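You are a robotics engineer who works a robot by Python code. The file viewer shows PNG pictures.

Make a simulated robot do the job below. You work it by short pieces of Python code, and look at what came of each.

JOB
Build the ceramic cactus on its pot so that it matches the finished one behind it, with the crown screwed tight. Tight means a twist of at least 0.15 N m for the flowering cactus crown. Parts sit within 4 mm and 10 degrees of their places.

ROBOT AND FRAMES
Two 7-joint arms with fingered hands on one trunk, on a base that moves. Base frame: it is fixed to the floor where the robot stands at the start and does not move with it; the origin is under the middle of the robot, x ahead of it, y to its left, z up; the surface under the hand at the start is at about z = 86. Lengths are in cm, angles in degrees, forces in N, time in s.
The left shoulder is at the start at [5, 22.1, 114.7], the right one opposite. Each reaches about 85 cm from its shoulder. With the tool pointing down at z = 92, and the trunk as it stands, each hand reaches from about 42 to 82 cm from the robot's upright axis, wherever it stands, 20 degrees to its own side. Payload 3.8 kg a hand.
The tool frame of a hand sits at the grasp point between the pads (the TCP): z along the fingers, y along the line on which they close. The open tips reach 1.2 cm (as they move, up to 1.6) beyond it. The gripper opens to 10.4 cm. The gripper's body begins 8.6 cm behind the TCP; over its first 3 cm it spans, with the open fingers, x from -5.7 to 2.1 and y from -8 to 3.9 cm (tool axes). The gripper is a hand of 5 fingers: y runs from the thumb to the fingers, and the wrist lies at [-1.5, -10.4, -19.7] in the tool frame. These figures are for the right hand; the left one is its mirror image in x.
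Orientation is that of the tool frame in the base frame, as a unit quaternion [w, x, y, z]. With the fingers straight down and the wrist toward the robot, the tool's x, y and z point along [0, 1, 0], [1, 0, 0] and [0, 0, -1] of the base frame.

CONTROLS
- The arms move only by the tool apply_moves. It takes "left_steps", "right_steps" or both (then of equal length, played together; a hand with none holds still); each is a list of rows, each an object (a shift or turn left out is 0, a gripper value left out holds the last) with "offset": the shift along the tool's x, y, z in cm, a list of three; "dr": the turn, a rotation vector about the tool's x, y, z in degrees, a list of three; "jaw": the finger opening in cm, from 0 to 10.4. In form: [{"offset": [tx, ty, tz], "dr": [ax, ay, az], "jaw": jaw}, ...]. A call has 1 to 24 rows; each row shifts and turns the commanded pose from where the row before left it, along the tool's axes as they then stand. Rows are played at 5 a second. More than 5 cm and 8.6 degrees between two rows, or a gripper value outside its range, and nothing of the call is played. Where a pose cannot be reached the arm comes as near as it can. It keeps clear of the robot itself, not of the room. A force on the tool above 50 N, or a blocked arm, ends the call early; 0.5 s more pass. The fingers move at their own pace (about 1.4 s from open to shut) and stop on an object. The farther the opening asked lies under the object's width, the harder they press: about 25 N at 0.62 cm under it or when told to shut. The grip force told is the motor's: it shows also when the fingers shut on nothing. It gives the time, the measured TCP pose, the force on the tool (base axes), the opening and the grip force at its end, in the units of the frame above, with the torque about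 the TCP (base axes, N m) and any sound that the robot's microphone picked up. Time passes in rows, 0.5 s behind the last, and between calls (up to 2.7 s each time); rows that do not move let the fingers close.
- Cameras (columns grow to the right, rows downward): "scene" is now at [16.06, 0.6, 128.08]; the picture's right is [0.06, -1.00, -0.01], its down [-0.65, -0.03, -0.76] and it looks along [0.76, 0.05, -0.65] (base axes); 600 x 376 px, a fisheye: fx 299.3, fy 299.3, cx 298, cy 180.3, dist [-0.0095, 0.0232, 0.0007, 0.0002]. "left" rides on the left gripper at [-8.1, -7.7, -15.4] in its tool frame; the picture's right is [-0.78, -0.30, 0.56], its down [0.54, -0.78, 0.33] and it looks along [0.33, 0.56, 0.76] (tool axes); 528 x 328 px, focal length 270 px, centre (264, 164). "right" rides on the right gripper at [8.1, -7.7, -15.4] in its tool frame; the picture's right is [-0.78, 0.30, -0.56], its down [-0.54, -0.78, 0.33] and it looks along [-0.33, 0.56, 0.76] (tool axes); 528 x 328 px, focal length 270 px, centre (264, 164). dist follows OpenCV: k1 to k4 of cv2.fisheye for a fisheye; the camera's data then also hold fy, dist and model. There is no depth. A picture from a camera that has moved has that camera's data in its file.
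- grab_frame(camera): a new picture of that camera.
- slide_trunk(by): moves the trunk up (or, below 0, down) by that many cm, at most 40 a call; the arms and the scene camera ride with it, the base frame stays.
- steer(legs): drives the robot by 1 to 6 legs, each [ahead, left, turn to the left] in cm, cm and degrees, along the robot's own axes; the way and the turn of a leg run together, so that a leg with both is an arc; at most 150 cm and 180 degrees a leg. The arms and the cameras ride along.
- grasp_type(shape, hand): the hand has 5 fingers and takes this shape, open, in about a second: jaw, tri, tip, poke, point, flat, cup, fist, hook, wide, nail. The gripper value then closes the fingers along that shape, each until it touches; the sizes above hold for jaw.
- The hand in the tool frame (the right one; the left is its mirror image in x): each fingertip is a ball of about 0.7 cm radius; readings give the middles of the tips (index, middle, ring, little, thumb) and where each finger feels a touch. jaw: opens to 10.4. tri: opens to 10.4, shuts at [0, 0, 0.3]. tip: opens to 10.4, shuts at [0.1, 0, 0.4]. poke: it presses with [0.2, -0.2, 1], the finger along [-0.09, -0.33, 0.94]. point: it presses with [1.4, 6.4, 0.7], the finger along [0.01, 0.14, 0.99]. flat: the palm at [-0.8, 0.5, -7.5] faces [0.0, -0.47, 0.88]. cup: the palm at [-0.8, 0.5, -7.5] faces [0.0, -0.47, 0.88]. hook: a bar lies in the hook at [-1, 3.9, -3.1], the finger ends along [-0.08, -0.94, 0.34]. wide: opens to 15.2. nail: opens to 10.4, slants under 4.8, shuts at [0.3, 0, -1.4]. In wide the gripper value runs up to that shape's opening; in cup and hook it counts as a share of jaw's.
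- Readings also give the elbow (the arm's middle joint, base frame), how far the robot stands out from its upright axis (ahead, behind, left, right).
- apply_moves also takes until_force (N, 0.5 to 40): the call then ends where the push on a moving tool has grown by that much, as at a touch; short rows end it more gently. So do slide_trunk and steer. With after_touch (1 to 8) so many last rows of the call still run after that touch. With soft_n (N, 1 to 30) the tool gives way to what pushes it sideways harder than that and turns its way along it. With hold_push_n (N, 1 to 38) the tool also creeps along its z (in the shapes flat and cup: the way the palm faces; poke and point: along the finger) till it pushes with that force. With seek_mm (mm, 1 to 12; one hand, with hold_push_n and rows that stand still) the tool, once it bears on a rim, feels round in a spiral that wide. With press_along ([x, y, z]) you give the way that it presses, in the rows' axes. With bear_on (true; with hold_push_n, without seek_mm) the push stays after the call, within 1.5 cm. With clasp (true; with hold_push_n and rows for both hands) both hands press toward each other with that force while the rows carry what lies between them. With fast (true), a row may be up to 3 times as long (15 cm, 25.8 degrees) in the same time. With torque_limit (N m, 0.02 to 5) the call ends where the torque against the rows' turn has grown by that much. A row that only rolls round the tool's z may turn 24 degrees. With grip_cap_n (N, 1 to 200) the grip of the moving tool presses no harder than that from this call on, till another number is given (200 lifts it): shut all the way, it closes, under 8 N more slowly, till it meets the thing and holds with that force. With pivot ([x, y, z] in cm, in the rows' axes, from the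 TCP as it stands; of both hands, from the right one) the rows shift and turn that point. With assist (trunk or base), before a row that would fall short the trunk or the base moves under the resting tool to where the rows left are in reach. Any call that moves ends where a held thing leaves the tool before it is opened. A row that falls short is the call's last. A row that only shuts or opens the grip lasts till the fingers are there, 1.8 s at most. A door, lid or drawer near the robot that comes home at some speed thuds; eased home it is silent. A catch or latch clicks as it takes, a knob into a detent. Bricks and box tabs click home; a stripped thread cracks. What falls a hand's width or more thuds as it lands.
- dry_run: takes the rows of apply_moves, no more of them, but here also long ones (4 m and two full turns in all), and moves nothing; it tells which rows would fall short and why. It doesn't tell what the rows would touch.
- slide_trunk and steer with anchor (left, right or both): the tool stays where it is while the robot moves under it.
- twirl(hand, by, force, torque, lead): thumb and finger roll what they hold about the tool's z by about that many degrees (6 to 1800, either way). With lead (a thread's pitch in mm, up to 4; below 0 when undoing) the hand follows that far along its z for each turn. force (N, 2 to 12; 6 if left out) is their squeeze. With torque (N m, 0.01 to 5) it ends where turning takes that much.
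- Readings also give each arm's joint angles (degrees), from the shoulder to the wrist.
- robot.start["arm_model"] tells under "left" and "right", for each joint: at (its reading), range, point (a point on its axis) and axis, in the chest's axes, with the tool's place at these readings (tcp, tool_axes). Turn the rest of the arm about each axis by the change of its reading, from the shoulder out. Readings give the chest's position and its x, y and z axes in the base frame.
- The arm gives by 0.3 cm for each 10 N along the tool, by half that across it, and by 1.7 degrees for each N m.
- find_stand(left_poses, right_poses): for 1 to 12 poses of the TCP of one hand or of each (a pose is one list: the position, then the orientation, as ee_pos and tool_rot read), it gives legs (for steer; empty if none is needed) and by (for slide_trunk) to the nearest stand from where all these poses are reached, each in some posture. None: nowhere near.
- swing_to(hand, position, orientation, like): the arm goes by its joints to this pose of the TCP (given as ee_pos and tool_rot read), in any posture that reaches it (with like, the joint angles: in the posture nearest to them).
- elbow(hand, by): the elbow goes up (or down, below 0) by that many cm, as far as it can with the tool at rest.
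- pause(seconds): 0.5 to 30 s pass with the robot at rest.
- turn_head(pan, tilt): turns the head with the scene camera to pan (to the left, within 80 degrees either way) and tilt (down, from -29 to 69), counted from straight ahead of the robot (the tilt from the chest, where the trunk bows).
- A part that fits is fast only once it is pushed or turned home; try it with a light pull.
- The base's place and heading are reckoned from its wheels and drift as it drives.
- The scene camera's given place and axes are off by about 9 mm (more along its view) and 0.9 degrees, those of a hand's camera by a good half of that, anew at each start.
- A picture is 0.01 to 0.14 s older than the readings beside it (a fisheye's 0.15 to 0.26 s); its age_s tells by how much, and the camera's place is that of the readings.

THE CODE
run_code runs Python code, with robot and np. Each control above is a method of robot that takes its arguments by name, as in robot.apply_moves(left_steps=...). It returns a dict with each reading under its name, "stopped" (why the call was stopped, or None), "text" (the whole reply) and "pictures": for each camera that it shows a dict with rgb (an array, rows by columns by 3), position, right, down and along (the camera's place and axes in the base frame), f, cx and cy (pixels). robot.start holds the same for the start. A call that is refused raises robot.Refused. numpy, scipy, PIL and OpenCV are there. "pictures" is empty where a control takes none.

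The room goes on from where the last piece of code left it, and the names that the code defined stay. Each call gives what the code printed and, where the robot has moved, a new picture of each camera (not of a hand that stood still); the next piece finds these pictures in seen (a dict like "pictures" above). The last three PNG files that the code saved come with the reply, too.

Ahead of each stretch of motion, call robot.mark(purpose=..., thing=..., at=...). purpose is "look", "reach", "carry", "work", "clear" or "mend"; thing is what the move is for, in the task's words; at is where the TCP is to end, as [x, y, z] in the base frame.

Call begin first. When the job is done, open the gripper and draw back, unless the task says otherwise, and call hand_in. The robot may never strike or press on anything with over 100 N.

Request:
begin()

```text
The code runs in /workdir/runs/start0.
t: 0.0
left_ee_pos: [40.04, 35.1, 115.7]
left_tool_rot: [0.0, 0.707, 0.707, 0.0]
left_force: [0.4, 0.0, -0.9]
left_torque: [-0.02, -0.04, 0.07]
left_width: 10.37
left_grasp_force: 0.1
left_shape: jaw
left_fingertips: [[-0.55, 5.76, 0.28], [1.16, 5.9, 0.38], [2.76, 5.99, 0.02], [4.38, 5.68, -1.9], [0.01, -5.86, 0.18]]
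left_joint angles: [19.9, 88.9, 28.9, 122.4, 91.1, -93.6, 31.9]
left_elbow: [7.33, 51.25, 116.16]
right_ee_pos: [60.81, -10.67, 114.95]
right_tool_rot: [-0.001, 0.707, 0.707, 0.001]
right_force: [-0.1, -0.9, -0.3]
right_torque: [0.0, 0.04, 0.01]
right_width: 10.36
right_grasp_force: 0.1
right_shape: jaw
right_fingertips: [[0.57, 5.84, 0.36], [-1.11, 5.92, 0.34], [-2.7, 5.95, 0.02], [-4.36, 5.76, -1.85], [0.01, -5.89, 0.18]]
right_joint angles: [103.3, 28.8, -63.1, 82.7, -118.7, 95.7, -134.2]
right_elbow: [31.81, -33.69, 118.24]
trunk travel left (down, up): [-22.5, 23.1]
robot x, y, heading: [0.08, -0.09, 0.3]
stands out: [68.4, 31.6, 57.9, 41.7]
chest position: [1.07, 0.04, 115.21]
chest axes: [[0.99, 0.0, -0.1411], [0.0, 1.0, -0.0001], [0.1411, 0.0001, 0.99]]
head pan, tilt: [3.4, 32.7]
at 0 s; pictures: scene, right, left
```

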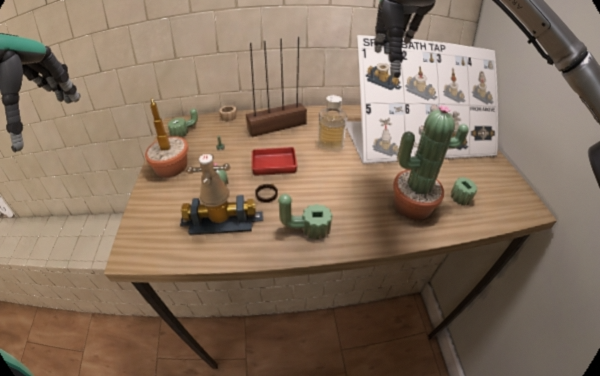

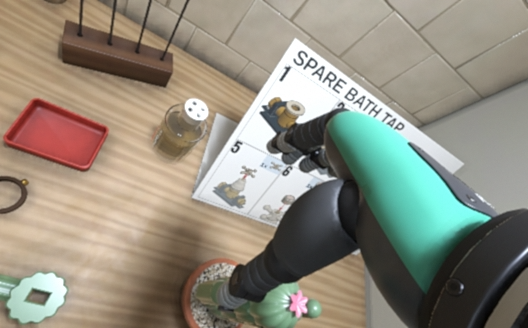

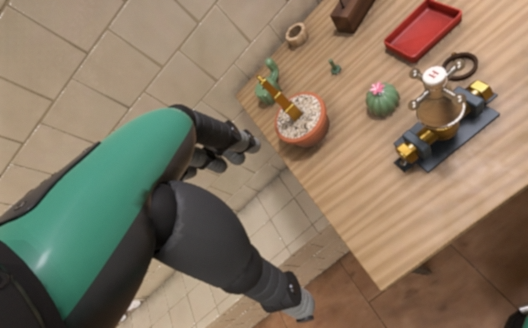

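```python
import numpy as np, cv2
from PIL import Image
print(robot.start.keys())
P=robot.start['pictures']
for k,v in P.items():
    print(k,{a:(b if a!='rgb' else b.shape) for a,b in v.items()})
def sv(name,img,box=None,s=3):
    if box: img=img[box[1]:box[3],box[0]:box[2]]
    img=cv2.resize(np.ascontiguousarray(img),None,fx=s,fy=s,interpolation=cv2.INTER_CUBIC)
    Image.fromarray(img).save(name)
sv('a.png',P['scene']['rgb'],(120,70,360,250),6)
sv('b.png',P['scene']['rgb'],(340,70,520,250),6)
sv('c.png',P['left']['rgb'],(230,0,528,190),5)
print(robot.start['arm_model'])
```

```text
dict_keys(['stopped', 'text', 't', 'left_ee_pos', 'left_tool_rot', 'left_force', 'left_torque', 'left_width', 'left_grasp_force', 'left_shape', 'left_fingertips', 'left_joint angles', 'left_elbow', 'right_ee_pos', 'right_tool_rot', 'right_force', 'right_torque', 'right_width', 'right_grasp_force', 'right_shape', 'right_fingertips', 'right_joint angles', 'right_elbow', 'trunk travel left (down, up)', 'robot x, y, heading', 'stands out', 'chest position', 'chest axes', 'head pan, tilt', 'pictures', 'arm_model'])
scene {'position': array([ 16.06,   0.6 , 128.08]), 'right': array([ 0.058 , -0.9983, -0.0082]), 'down': array([-0.6528, -0.0317, -0.7568]), 'along': array([ 0.7553,  0.0492, -0.6536]), 'f': 299.3, 'cx': 298.0, 'cy': 180.3, 'fy': 299.3, 'dist': array([-0.0095,  0.0232,  0.0007,  0.0002]), 'model': 'fisheye', 'age_s': 0.21, 'rgb': (376, 600, 3)}
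right {'position': array([ 53.03,  -2.46, 130.4 ]), 'right': array([ 0.2967, -0.7766,  0.5558]), 'down': array([-0.7763, -0.5351, -0.3332]), 'along': array([ 0.5562, -0.3325, -0.7616]), 'f': 270.2, 'cx': 264.0, 'cy': 164.0, 'age_s': 0.106, 'rgb': (328, 528, 3)}
left {'position': array([ 32.44,  26.84, 131.08]), 'right': array([-0.2972, -0.7755, -0.557 ]), 'down': array([-0.7761,  0.536 , -0.3322]), 'along': array([ 0.5562,  0.3335, -0.7612]), 'f': 270.2, 'cx': 264.0, 'cy': 164.0, 'age_s': 0.077, 'rgb': (328, 528, 3)}
{'left': {'at': [19.91, 88.9, 28.85, 122.43, 91.12, -93.62, 31.94], 'range': [[-66.0, 170.0], [-23.0, 147.0], [-147.0, 147.0], [2.0, 144.0], [-164.0, 164.0], [-115.0, 115.0], [-172.0, 172.0]], 'point': [[3.97, 15.2, 0.02], [3.97, 22.1, 0.02], [4.03, 30.86, -0.13], [6.11, 51.32, 1.72], [12.97, 48.29, 9.63], [25.3, 36.5, 24.01], [29.2, 36.5, 20.13]], 'axis': [[0.0, -1.0, -0.0001], [0.9402, 0.0, 0.3407], [-0.0065, -0.9998, 0.018], [0.7521, -0.0168, -0.6589], [-0.5527, 0.5284, -0.6444], [-0.3736, -0.8483, -0.3752], [-0.7085, 0.0, 0.7057]], 'slides': [False, False, False, False, False, False, False], 'tcp': [38.42, 35.01, 5.95], 'tool_axes': [[0.0004, 1.0, 0.0004], [0.99, -0.0004, 0.1411], [0.1411, 0.0004, -0.99]]}, 'right': {'at': [103.28, 28.79, -63.07, 82.68, -118.7, 95.66, -134.19], 'range': [[-66.0, 170.0], [-23.0, 147.0], [-147.0, 147.0], [2.0, 144.0], [-164.0, 164.0], [-115.0, 115.0], [-172.0, 172.0]], 'point': [[3.97, -15.22, 0.02], [3.97, -22.12, 0.02], [11.44, -26.34, 1.79], [29.8, -33.87, 7.5], [36.59, -28.09, 13.78], [45.96, -12.18, 26.28], [49.85, -12.18, 22.4]], 'axis': [[0.0, -1.0, -0.0001], [0.23, 0.0001, -0.9732], [0.8529, -0.4817, 0.2015], [-0.4173, -0.397, 0.8175], [0.4198, 0.7136, 0.5609], [-0.5065, 0.697, -0.5077], [0.7081, 0.0002, -0.7061]],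 'slides': [False, False, False, False, False, False, False], 'tcp': [59.07, -10.67, 8.22], 'tool_axes': [[-0.0002, 1.0, 0.0001], [0.9901, 0.0002, 0.1406], [0.1406, 0.0001, -0.9901]]}}
at 0 s; pictures: a.png, b.png, c.png
```

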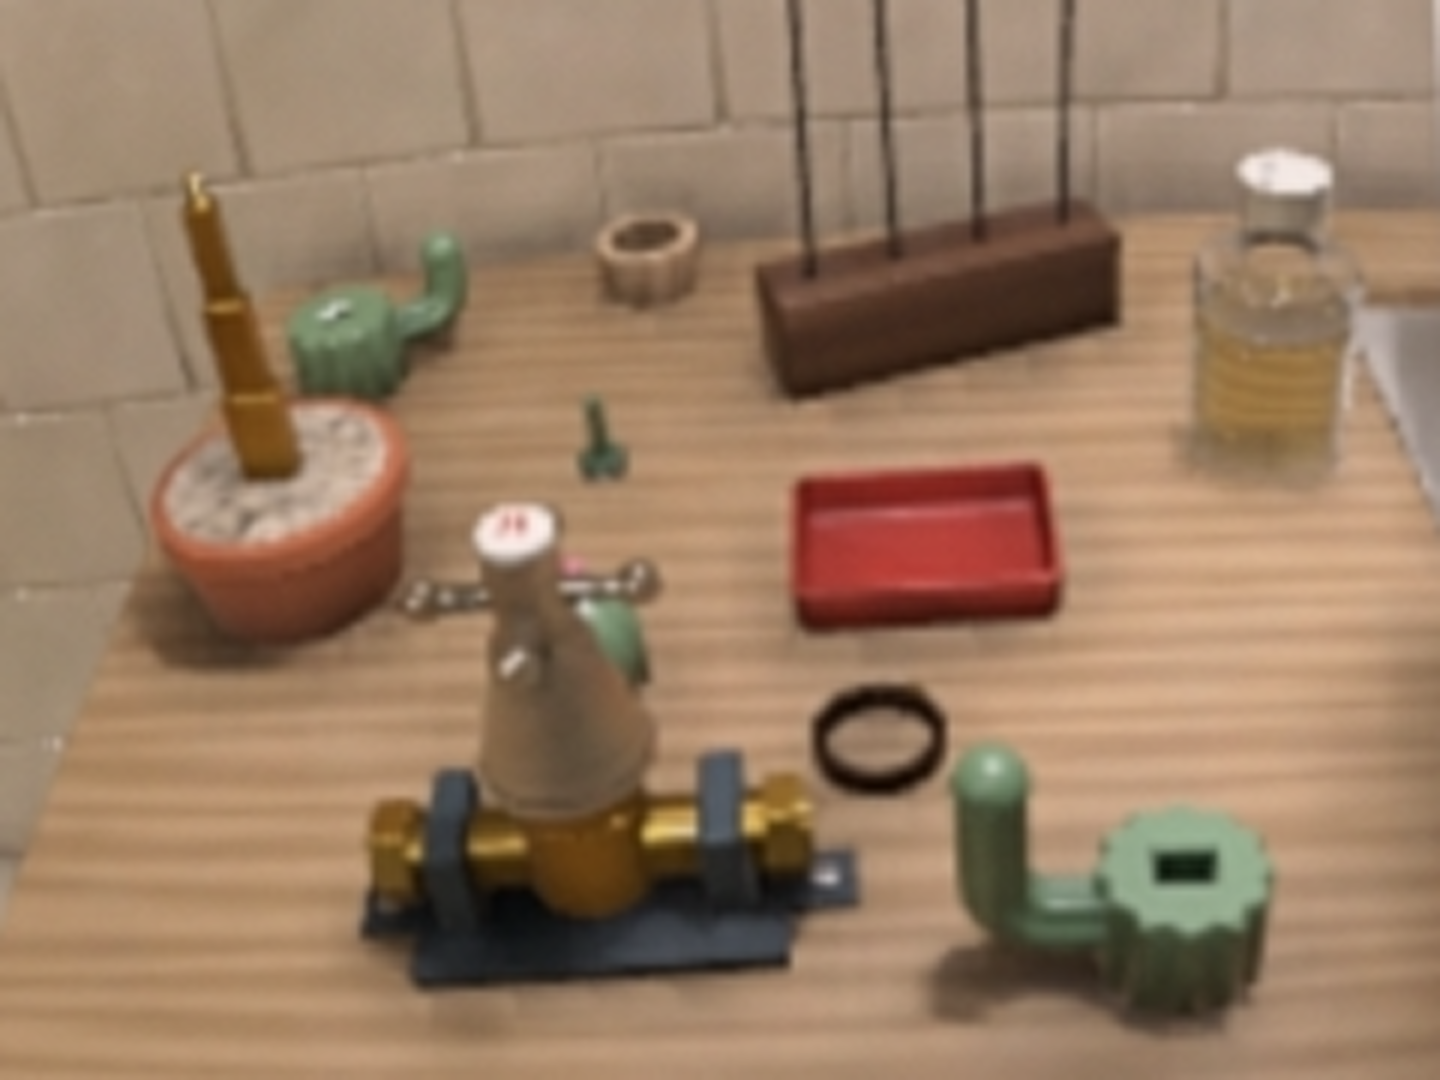

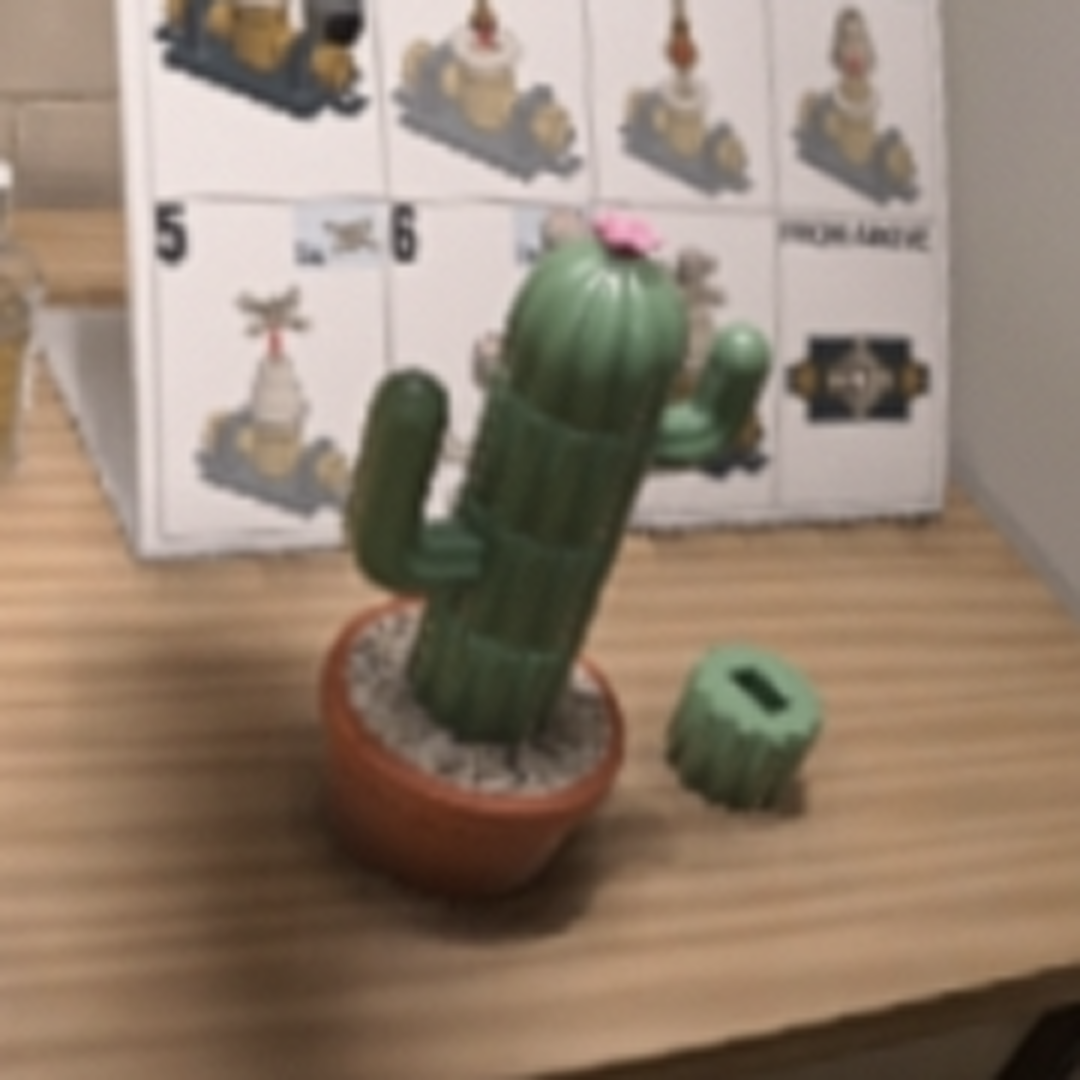

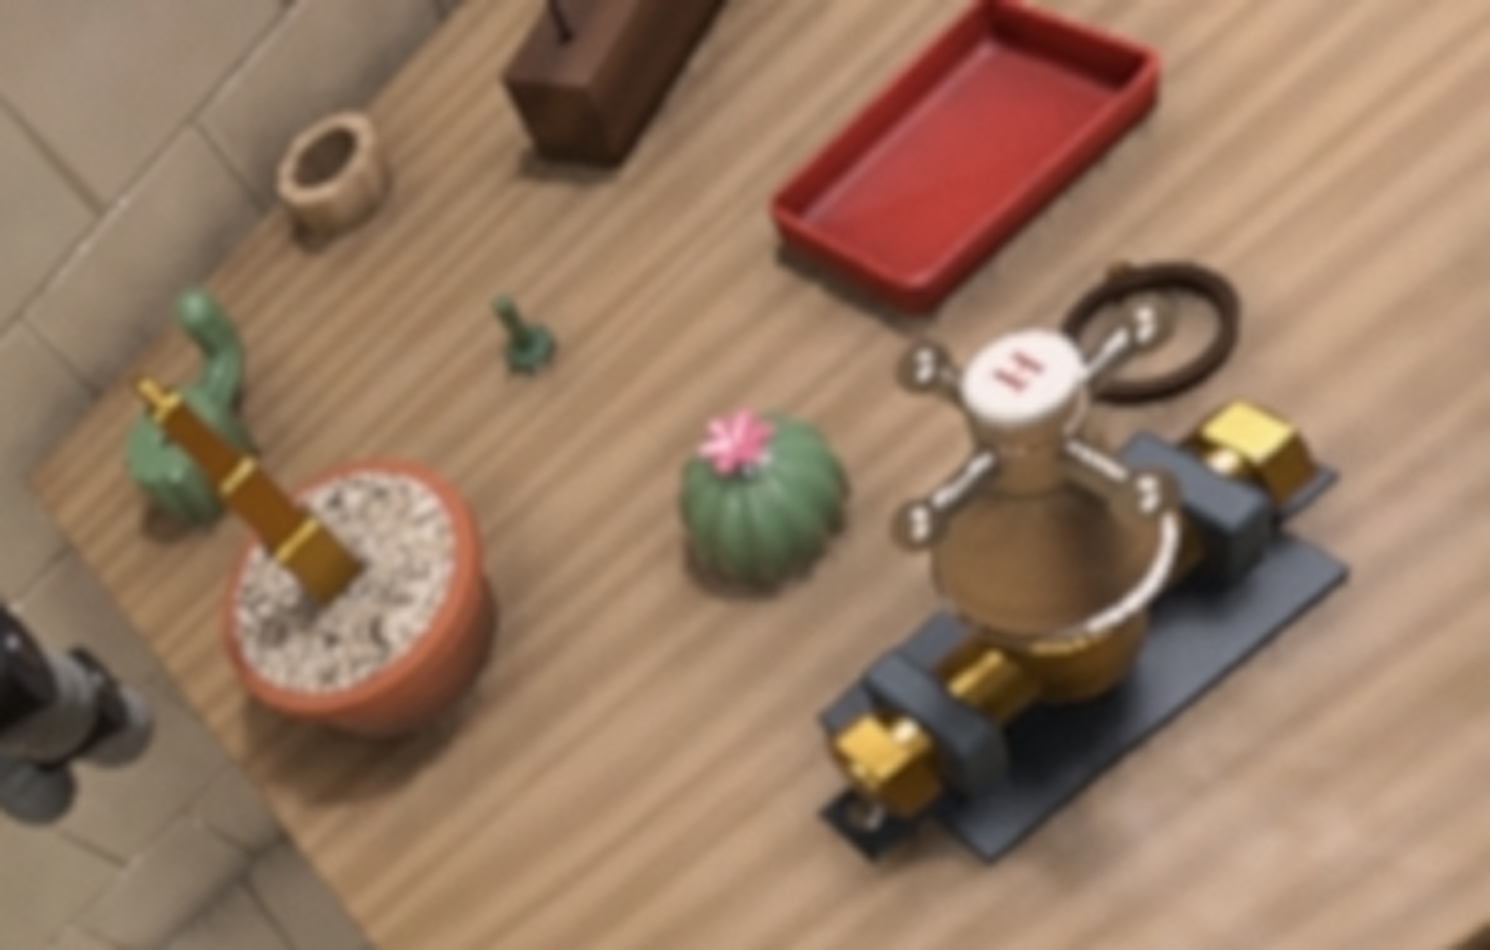

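```python
from scipy.spatial.transform import Rotation as Rot
def ray(c,u,v):
    if c.get('model')=='fisheye':
        K=np.array([[c['f'],0,c['cx']],[0,c['fy'],c['cy']],[0,0,1.]])
        x,y=cv2.fisheye.undistortPoints(np.array([[[u,v]]],float),K,np.array(c['dist'],float))[0,0]
    else:
        x,y=(u-c['cx'])/c['f'],(v-c['cy'])/c['f']
    d=x*np.array(c['right'])+y*np.array(c['down'])+np.array(c['along'])
    return d/np.linalg.norm(d)
def proj(c,p):
    p=np.atleast_2d(np.array(p,float))-c['position']
    q=np.stack([p@c['right'],p@c['down'],p@c['along']],1)
    if c.get('model')=='fisheye':
        r=np.hypot(q[:,0],q[:,1]); th=np.arctan2(r,q[:,2]); k=c['dist']
        td=th*(1+k[0]*th**2+k[1]*th**4+k[2]*th**6+k[3]*th**8)
        o=np.stack([c['cx']+c['f']*td*q[:,0]/r,c['cy']+c['fy']*td*q[:,1]/r],1)
    else:
        o=np.stack([c['cx']+c['f']*q[:,0]/q[:,2],c['cy']+c['f']*q[:,1]/q[:,2]],1)
    return o
def onz(c,u,v,z):
    d=ray(c,u,v); return c['position']+d*(z-c['position'][2])/d[2]
def tri(obs):
    A=np.zeros((3,3));b=np.zeros(3)
    for c,u,v in obs:
        d=ray(c,u,v);M=np.eye(3)-np.outer(d,d);A+=M;b+=M@c['position']
    p=np.linalg.solve(A,b)
    return p.round(2),[ (proj(c,p)[0]-[u,v]).round(1) for c,u,v in obs]
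S,L,R=P['scene'],P['left'],P['right']
def z2(x,y,x0,y0,s): return (x0+(x+.5)/s-.5,y0+(y+.5)/s-.5)
sa=lambda x,y:(S,*z2(x,y,120,70,6))
sb=lambda x,y:(S,*z2(x,y,340,70,6))
lc=lambda x,y:(L,*z2(x,y,230,0,5))
print('post tip',tri([sa(195,178),lc(146,383)]))
print('post base',tri([sa(272,470),lc(335,580)]))
print('flower',tri([sa(570,565),lc(735,440)]))
print('H',tri([sa(514,528),lc(1020,375)]))
print('small arm tip',tri([sa(440,250),lc(195,305)]))
print('small green',tri([sa(594,400),lc(503,300)]))
print('wood ring',tri([sa(645,238),lc(325,157)]))
print('ring',tri([sa(878,738),lc(1152,332)]))
print('tray corner',tri([sa(798,480),lc(775,210)]))
print('table corner',onz(L,237,96,86), onz(L,382,288,86), onz(S,106,273,86),onz(S,557,224,86))
sv('a.png',R['rgb'],(0,200,360,328),4)
sv('b.png',S['rgb'],None,2.5)
sv('c.png',L['rgb'],(240,45,340,155),10)
```

```text
post tip (array([ 66.24,  33.83, 104.85]), [array([-1. ,  1.7]), array([-0.4, -2.8])])
post base (array([65.56, 33.76, 93.05]), [array([-1.2,  1.7]), array([-0.1, -2.5])])
flower (array([60.98, 20.49, 92.37]), [array([-1.2,  1.9]), array([-0., -3.])])
H (array([ 50.84,  17.12, 101.86]), [array([-0.4,  0.6]), array([ 0., -1.])])
small arm tip (array([84.12, 33.64, 92.31]), [array([-0.7,  1.3]), array([-0.3, -1.9])])
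small green (array([73.77, 23.36, 90.86]), [array([-0.6,  1.1]), array([-0.1, -1.7])])
wood ring (array([89.5 , 25.52, 89.85]), [array([-0.6,  1.3]), array([-0.3, -1.9])])
ring (array([57.78,  9.59, 88.54]), [array([-0. ,  0.1]), array([-0. , -0.1])])
tray corner (array([70.  , 14.39, 89.78]), [array([-0.6,  1. ]), array([-0.1, -1.6])])
table corner [89.06493419 46.852582   86.        ] [35.17703684 36.22340812 86.        ] [37.10607271 37.32045575 86.        ] [ 51.98554421 -57.7981853   86.        ]
at 0 s; pictures: a.png, b.png, c.png
```

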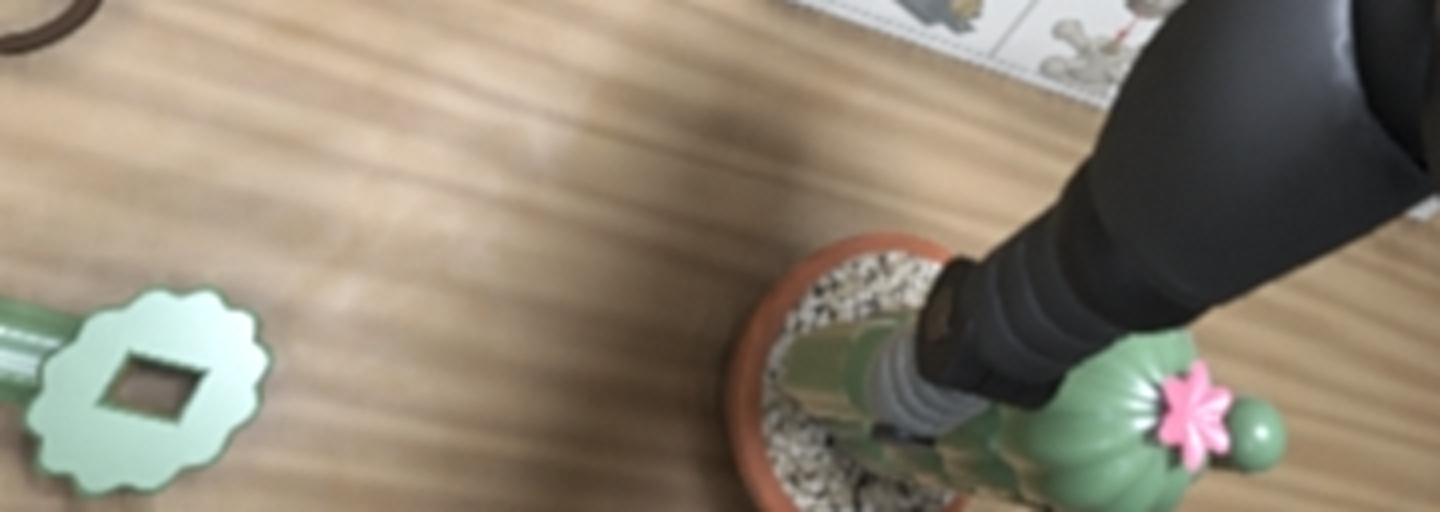

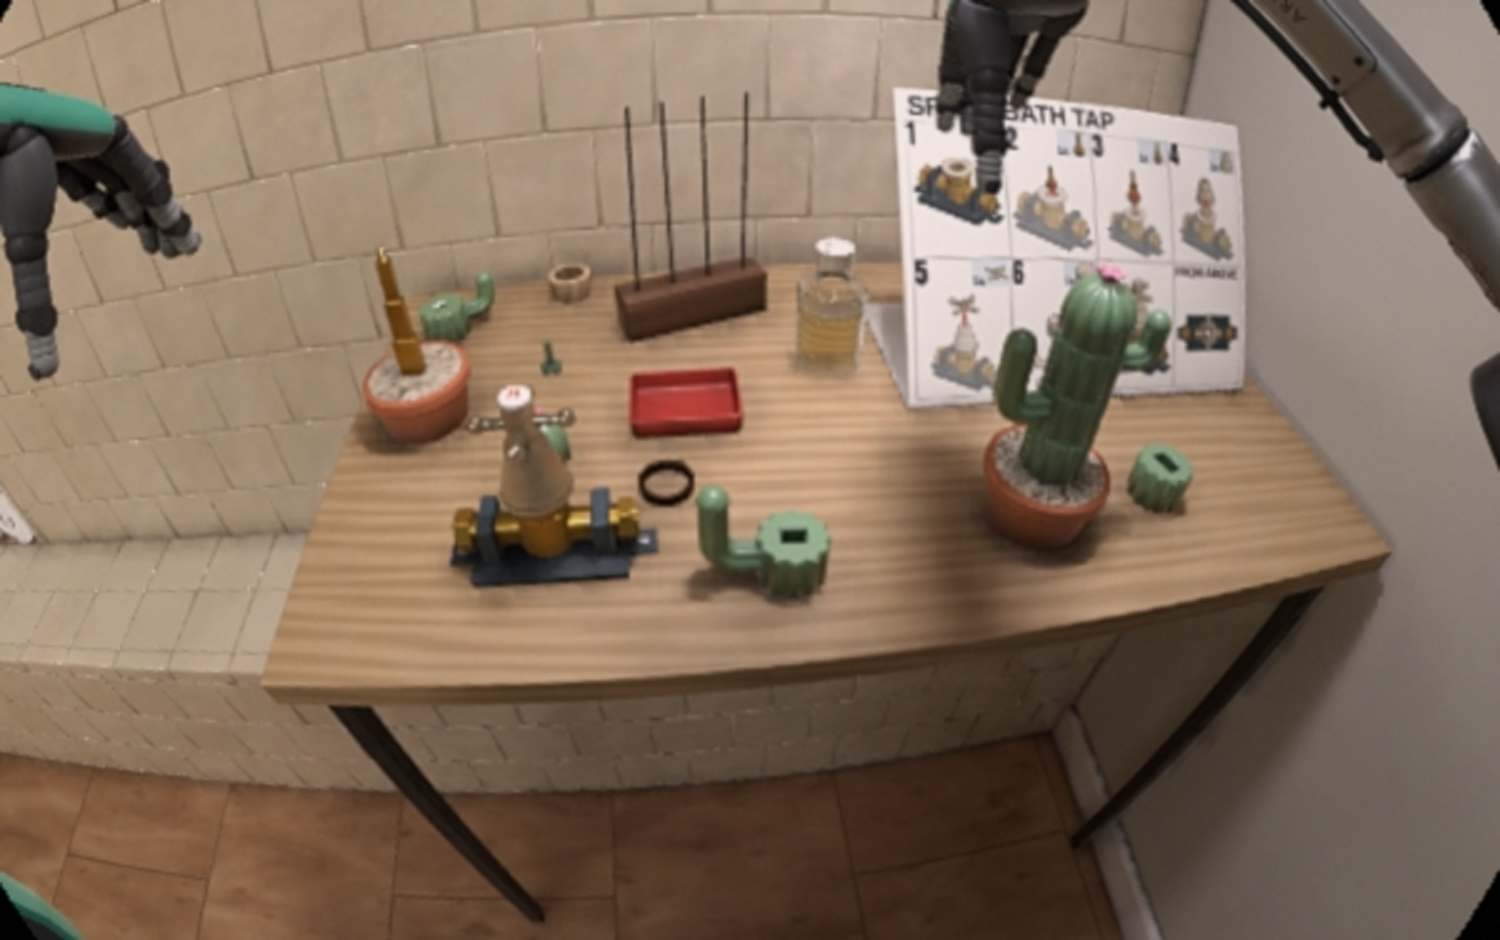

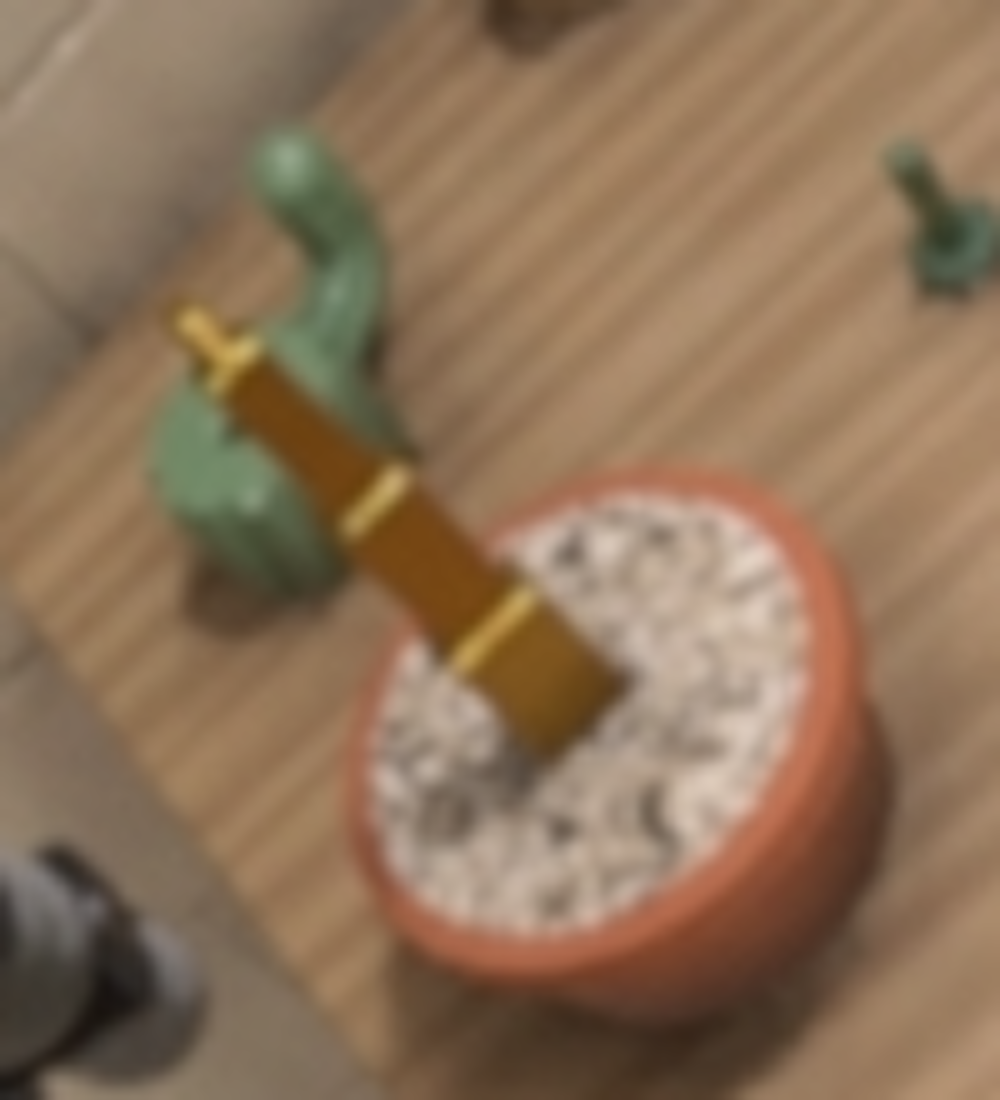

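```python
ra=lambda x,y:(R,*z2(x,y,0,200,4))
print('model flower',tri([sb(628,232),ra(1197,415)]))
print('model short arm tip',tri([sb(741,352),ra(1252,435)]))
print('B slot ctr',tri([sa(1185,866),ra(152,388)]))
for a,b in [((1152,850),(128,352)),((1216,850),(208,368)),((1218,882),(180,422)),((1152,882),(98,405))]:
    print(tri([sa(*a),ra(*b)]))
for z in (89.5,90,90.5):
    print(z,'A top',onz(*sb(756,688),z),'slot ends',onz(*sb(738,672),z),onz(*sb(782,706),z))
    print('  B',[onz(*ra(*b),z).round(2) for b in [(128,352),(208,368),(180,422),(98,405)]])
print('long arm tip z=103',onz(*sb(412,400),101))
fr=[robot.grab_frame(camera='scene') for i in range(8)]
print(fr[0].keys())
ims=[f['pictures']['scene']['rgb'].astype(float) for f in fr]
print([np.abs(i-ims[0]).mean() for i in ims])
avg=np.mean(ims,0)
sv('a.png',avg.astype(np.uint8),(440,165,490,215),20)
sv('b.png',avg.astype(np.uint8),(380,95,480,225),9)
sv('c.png',avg.astype(np.uint8),(135,90,215,185),12)
```

```text
model flower (array([ 58.02, -20.61, 108.25]), [array([ 0.3, -0.1]), array([-0.5, -0.2])])
model short arm tip (array([ 59.09, -25.97, 104.26]), [array([ 0.4, -0.2]), array([-0.6, -0.3])])
B slot ctr (array([50.94, -0.6 , 90.41]), [array([1.5, 0.2]), array([-2.5, -1.1])])
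(array([51.49,  0.38, 90.44]), [array([1.4, 0.2]), array([-2.3, -1. ])])
(array([51.75, -1.47, 90.26]), [array([1.4, 0.1]), array([-2.2, -1. ])])
(array([50.45, -1.6 , 90.32]), [array([1.9, 0.2]), array([-3. , -1.3])])
(array([50.23,  0.27, 90.45]), [array([1.9, 0.2]), array([-3.2, -1.4])])
89.5 A top [ 61.09552646 -32.66278887  89.5       ] slot ends [ 61.95167399 -32.22273903  89.5       ] [ 60.15619328 -33.40954567  89.5       ]
  B [array([51.44,  0.2 , 89.5 ]), array([51.71, -1.7 , 89.5 ]), array([50.37, -1.91, 89.5 ]), array([5.014e+01, 1.000e-02, 8.950e+01])]
90 A top [ 60.5118623  -32.23170037  90.        ] slot ends [ 61.35691409 -31.79735361  90.        ] [ 59.58470296 -32.96877913  90.        ]
  B [array([51.46,  0.17, 90.  ]), array([51.73, -1.71, 90.  ]), array([50.4 , -1.92, 90.  ]), array([ 5.018e+01, -2.000e-02,  9.000e+01])]
90.5 A top [ 59.92819814 -31.80061187  90.5       ] slot ends [ 60.76215419 -31.37196819  90.5       ] [ 59.01321264 -32.5280126   90.5       ]
  B [array([51.48,  0.14, 90.5 ]), array([51.74, -1.72, 90.5 ]), array([50.44, -1.93, 90.5 ]), array([ 5.022e+01, -5.000e-02,  9.050e+01])]
long arm tip z=103 [ 60.23977961 -16.20815137 101.        ]
dict_keys(['stopped', 'text', 'taken', 'pictures'])
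[np.float64(0.0), np.float64(0.8003191489361702), np.float64(0.799831560283688), np.float64(0.8018971631205674), np.float64(0.8), np.float64(0.8006885342789598), np.float64(0.8000605791962175), np.float64(0.8007993498817967)]
at 0 s; pictures: a.png, b.png, c.png
```

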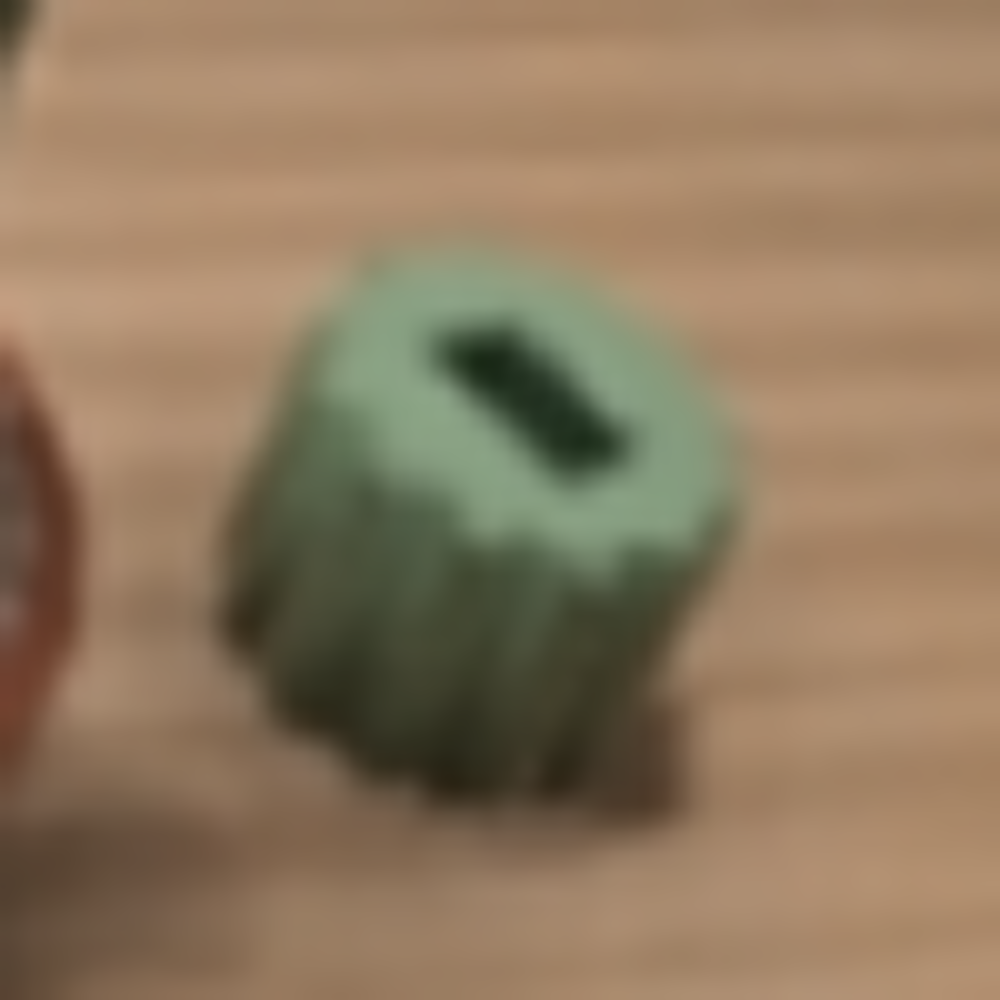

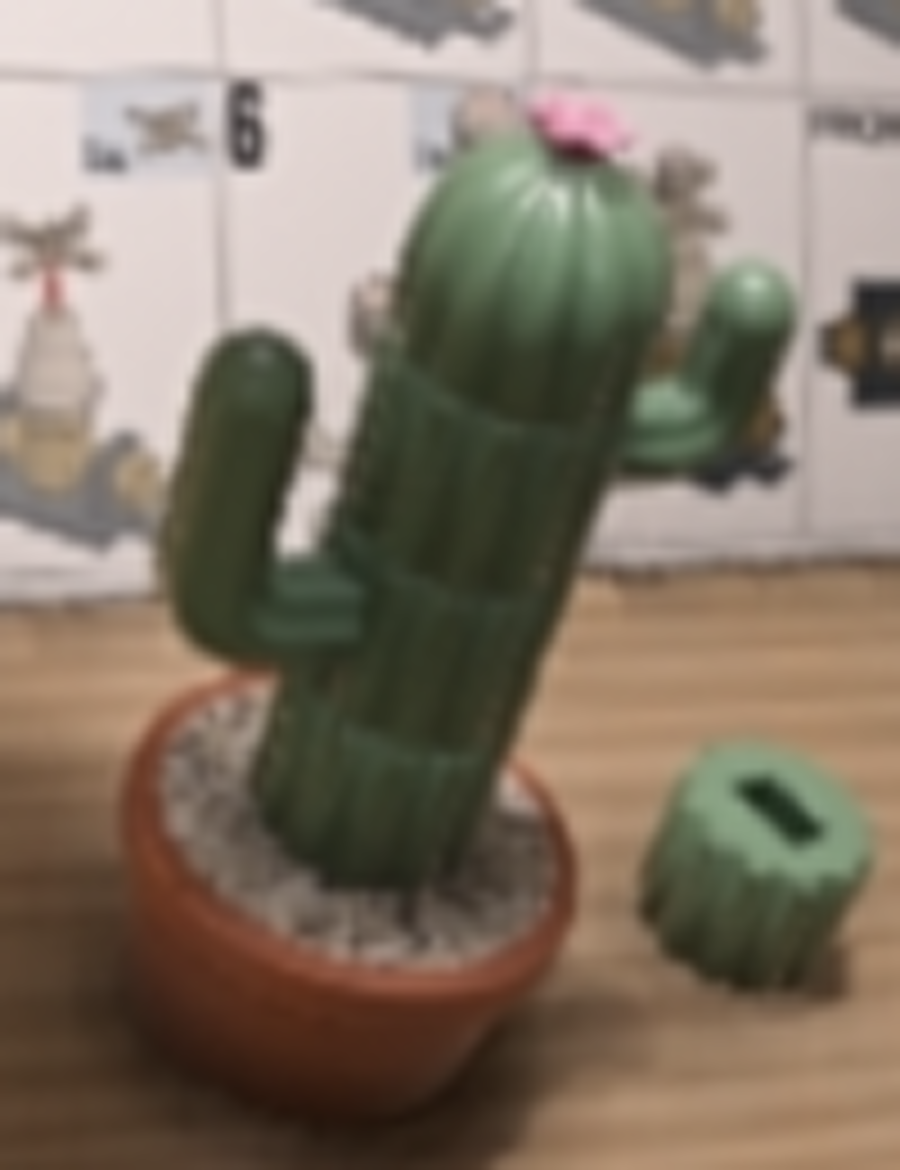

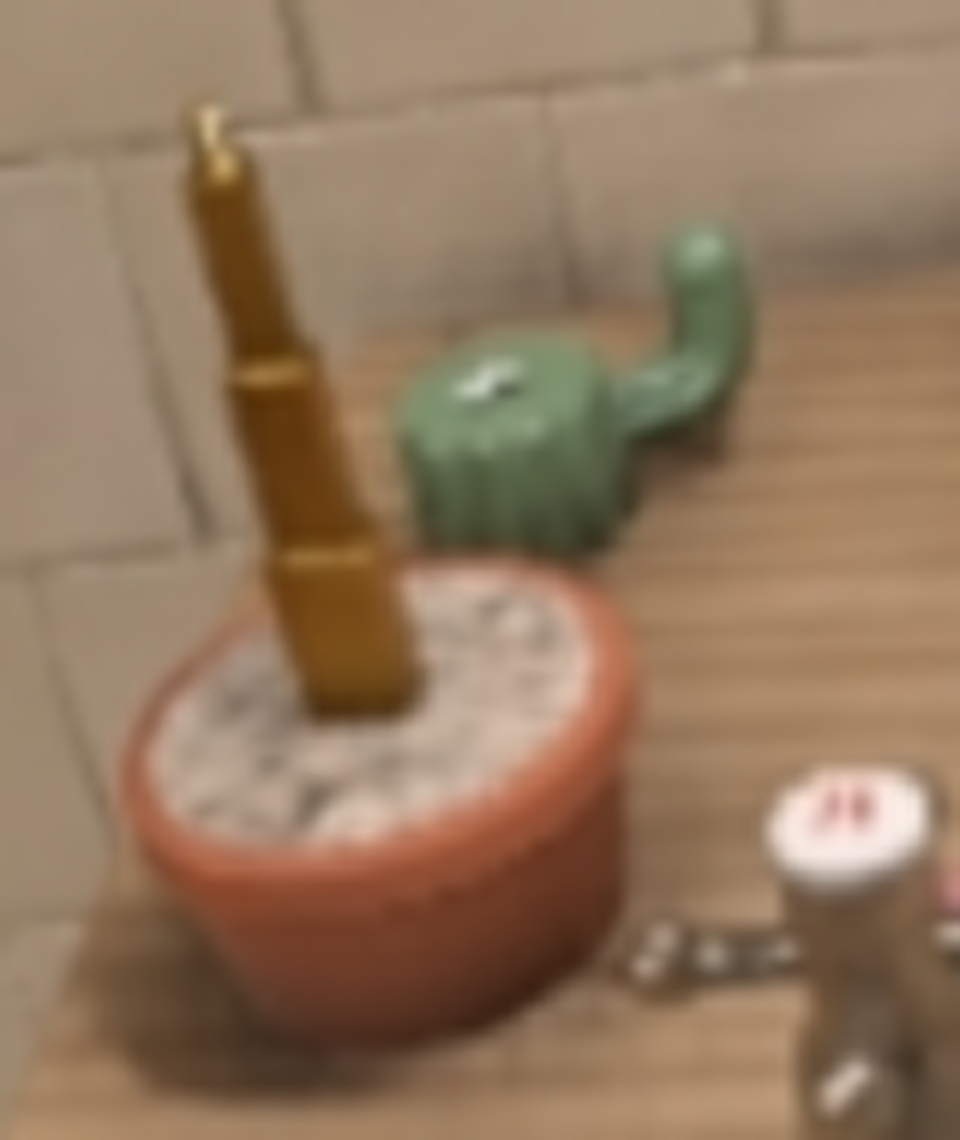

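```python
def ang(a,b): d=np.array(b)-np.array(a); return round(np.degrees(np.arctan2(d[1],d[0])),1), round(np.linalg.norm(d),2)
cs=[onz(S,*z2(x,y,440,165,20),90.4) for x,y in [(425,345),(515,318),(640,447),(568,490)]]
print(np.round(cs,2),np.mean(cs,0),ang(cs[3],cs[0]),ang(cs[2],cs[1]),ang(cs[0],cs[1]),ang(cs[3],cs[2]))
for (a,b,z) in [((452,668),(535,588),96.4),((345,530),(408,468),99.8),((535,760),(635,680),93)]:
    p,q=[onz(L,*z2(*k,240,45,10),z) for k in (a,b)]
    print(p.round(2),q.round(2),ang(q,p))
def Rt(psi,tilt=0,hand='right'):
    # tool y heads psi; tilt leans the hand away from its index side
    c,s=np.cos(np.radians(psi)),np.sin(np.radians(psi))
    M=np.array([[-s,c,0],[c,s,0],[0,0,-1.]]).T
    M=np.stack([[-s,c,0],[c,s,0],[0,0,-1.]],1)
    t=tilt if hand=='right' else -tilt
    return M@Rot.from_rotvec([0,np.radians(t),0]).as_matrix()
def q_of(M): q=Rot.from_matrix(M).as_quat(); return [float(q[3]),*map(float,q[:3])]
def M_of(q): return Rot.from_quat([q[1],q[2],q[3],q[0]]).as_matrix()
M=Rt(0,25); print(M.round(2),'up in tool',M.T@[0,0,1], 'cam',M@[8.1,-7.7,-15.4],'wrist',M@[-1.5,-10.4,-19.7])
def pose(p,M): return [*map(float,p),*q_of(M)]
for psi in (-20,-10,0,10):
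    print(psi,robot.find_stand(right_poses=[pose([60,-32,89],Rt(psi,25)),pose([60,-32,100],Rt(psi,25))])['text'])
    print('  ',robot.find_stand(right_poses=[pose([65.6,33.8,95],Rt(psi+67,25)),pose([65.6,33.8,110],Rt(psi+67,25))])['text'])
```

```text
[[ 60.8  -30.97  90.4 ]
 [ 61.3  -32.31  90.4 ]
 [ 59.26 -33.08  90.4 ]
 [ 58.55 -31.88  90.4 ]] [ 59.97706497 -32.05972887  90.4       ] (np.float64(22.1), np.float64(2.42)) (np.float64(20.8), np.float64(2.18)) (np.float64(-69.5), np.float64(1.44)) (np.float64(-59.5), np.float64(1.4))
[64.56 34.79 96.4 ] [64.89 32.87 96.4 ] (np.float64(99.8), np.float64(1.95))
[65.32 34.56 99.8 ] [65.55 33.16 99.8 ] (np.float64(99.4), np.float64(1.42))
[64.64 34.97 93.  ] [64.78 32.68 93.  ] (np.float64(93.5), np.float64(2.3))
[[ 0.    1.    0.  ]
 [ 0.91  0.    0.42]
 [ 0.42  0.   -0.91]] up in tool [ 0.42261826  0.         -0.90630779] cam [-7.7         0.83277184 17.38034784] wrist [-10.4         -9.68504144  17.22033601]
-20 legs: []
by: 0.0
   legs: [[15.0, 15.0, 0.0], [0.0, 0.0, 15.0]]
by: 0.0
-10 legs: []
by: 0.0
   legs: [[22.5, 7.5, 0.0], [0.0, 0.0, 15.0]]
by: 0.0
0 legs: []
by: 0.0
   legs: [[15.0, 15.0, 0.0], [0.0, 0.0, 30.0]]
by: 0.0
10 legs: []
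by: -10.0
   legs: [[15.0, 15.0, 0.0], [0.0, 0.0, 30.0]]
by: 0.0
at 0 s; pictures: scene
```

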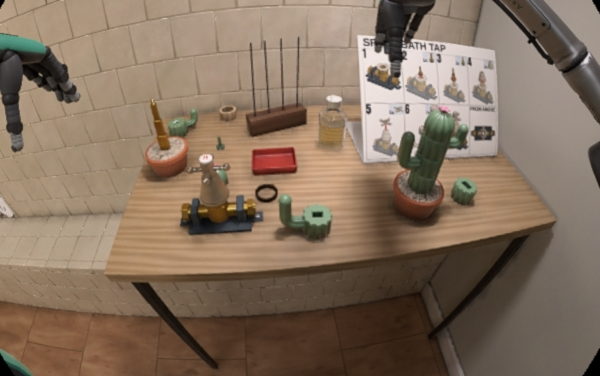

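```python
def rect(c,ctr,z,half=4,px=100,img=None):
    n=int(2*half*px)
    i,j=np.mgrid[0:n,0:n]
    X=ctr[0]+half-(i+.5)/px; Y=ctr[1]+half-(j+.5)/px
    uv=proj(c,np.stack([X.ravel(),Y.ravel(),np.full(n*n,z)],1)).astype(np.float32)
    im=c['rgb'] if img is None else img
    return cv2.remap(np.ascontiguousarray(im),uv[:,0].reshape(n,n),uv[:,1].reshape(n,n),cv2.INTER_CUBIC)
Image.fromarray(np.hstack([rect(R,(50.95,-0.9),90.4),rect(S,(60,-32),90.4)])).save('a.png')
print('leg foot',onz(S,216,368,0),'leg top',onz(S,141,285,83.5),'right leg',onz(S,430,337,0))
print('ledge', onz(S,0,264,45),onz(S,105,268,45),'wall foot',onz(S,200,316,0),onz(S,420,293,0))
def rel(st,p,M):
    Z=Rot.from_euler('z',-st[2],degrees=True).as_matrix()
    return pose(Z@(np.array(p,float)-[st[0],st[1],0]),Z@M)
tests={'A':('right',[65.6,33.8,95],Rt(67,25)),'Aup':('right',[65.6,33.8,110],Rt(67,25)),
'Bg':('right',[51,-.7,89],Rt(9,25)),'Bp':('right',[65.6,33.8,98],Rt(10,25)),'Bup':('right',[65.6,33.8,110],Rt(10,25)),
'Cg':('left',[82,38.5,89],Rt(20,15,'left')),'Cp':('left',[65.6,33.8,102],Rt(10,15,'left')),'Cup':('left',[65.6,33.8,110],Rt(10,15,'left')),
'Dg':('right',[61,20.5,89],Rt(30,0)),'Dp':('right',[65.6,33.8,106],Rt(30,0)),'Dp2':('right',[65.6,33.8,106],Rt(90,0)),'Dp3':('right',[65.6,33.8,106],Rt(-10,0))}
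for st in [(5,25,10),(10,25,10),(8,32,10),(12,20,20)]:
    o=[]
    for k,(h,p,M) in tests.items():
        r=robot.find_stand(**{h+'_poses':[rel(st,p,M)]})
        if r.get('legs') or r.get('by'): o.append((k,r['legs'],r['by']))
    print(st,o)
```

```text
leg foot [42.25957941 37.59343412  0.        ] leg top [37.32985371 30.59419498 83.5       ] right leg [ 58.98433825 -55.51303795   0.        ]
ledge [ 48.42596371 136.66583753  45.        ] [59.57320269 74.62215517 45.        ] wall foot [65.87137937 50.00878803  0.        ] [ 82.58409512 -54.40275074   0.        ]
(5, 25, 10) [('A', [[7.5, 0.0, 0.0]], -10.0), ('Aup', [[15.0, 0.0, 0.0]], 0.0), ('Cg', [[15.0, -7.5, 0.0]], 0.0), ('Cup', [[0.0, -7.5, 0.0]], 0.0), ('Dp2', [[7.5, 7.5, 0.0]], 0.0), ('Dp3', [[7.5, 0.0, 0.0]], 0.0)]
(10, 25, 10) [('A', [[7.5, 0.0, 0.0]], 0.0), ('Aup', [[7.5, 0.0, 0.0]], 0.0), ('Cg', [[7.5, 0.0, 0.0]], -10.0), ('Dp2', [[7.5, 0.0, 0.0]], 0.0)]
(8, 32, 10) [('A', [[7.5, 0.0, 0.0]], 0.0), ('Aup', [[7.5, 0.0, 0.0]], 0.0), ('Cg', [[15.0, 0.0, 0.0]], 0.0), ('Dp2', [[7.5, 0.0, 0.0]], 0.0)]
(12, 20, 20) [('Aup', [[7.5, 0.0, 0.0]], 0.0), ('Bg', [], 10.0), ('Cg', [[15.0, 0.0, 0.0]], 0.0)]
at 0 s; pictures: scene, a.png
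```

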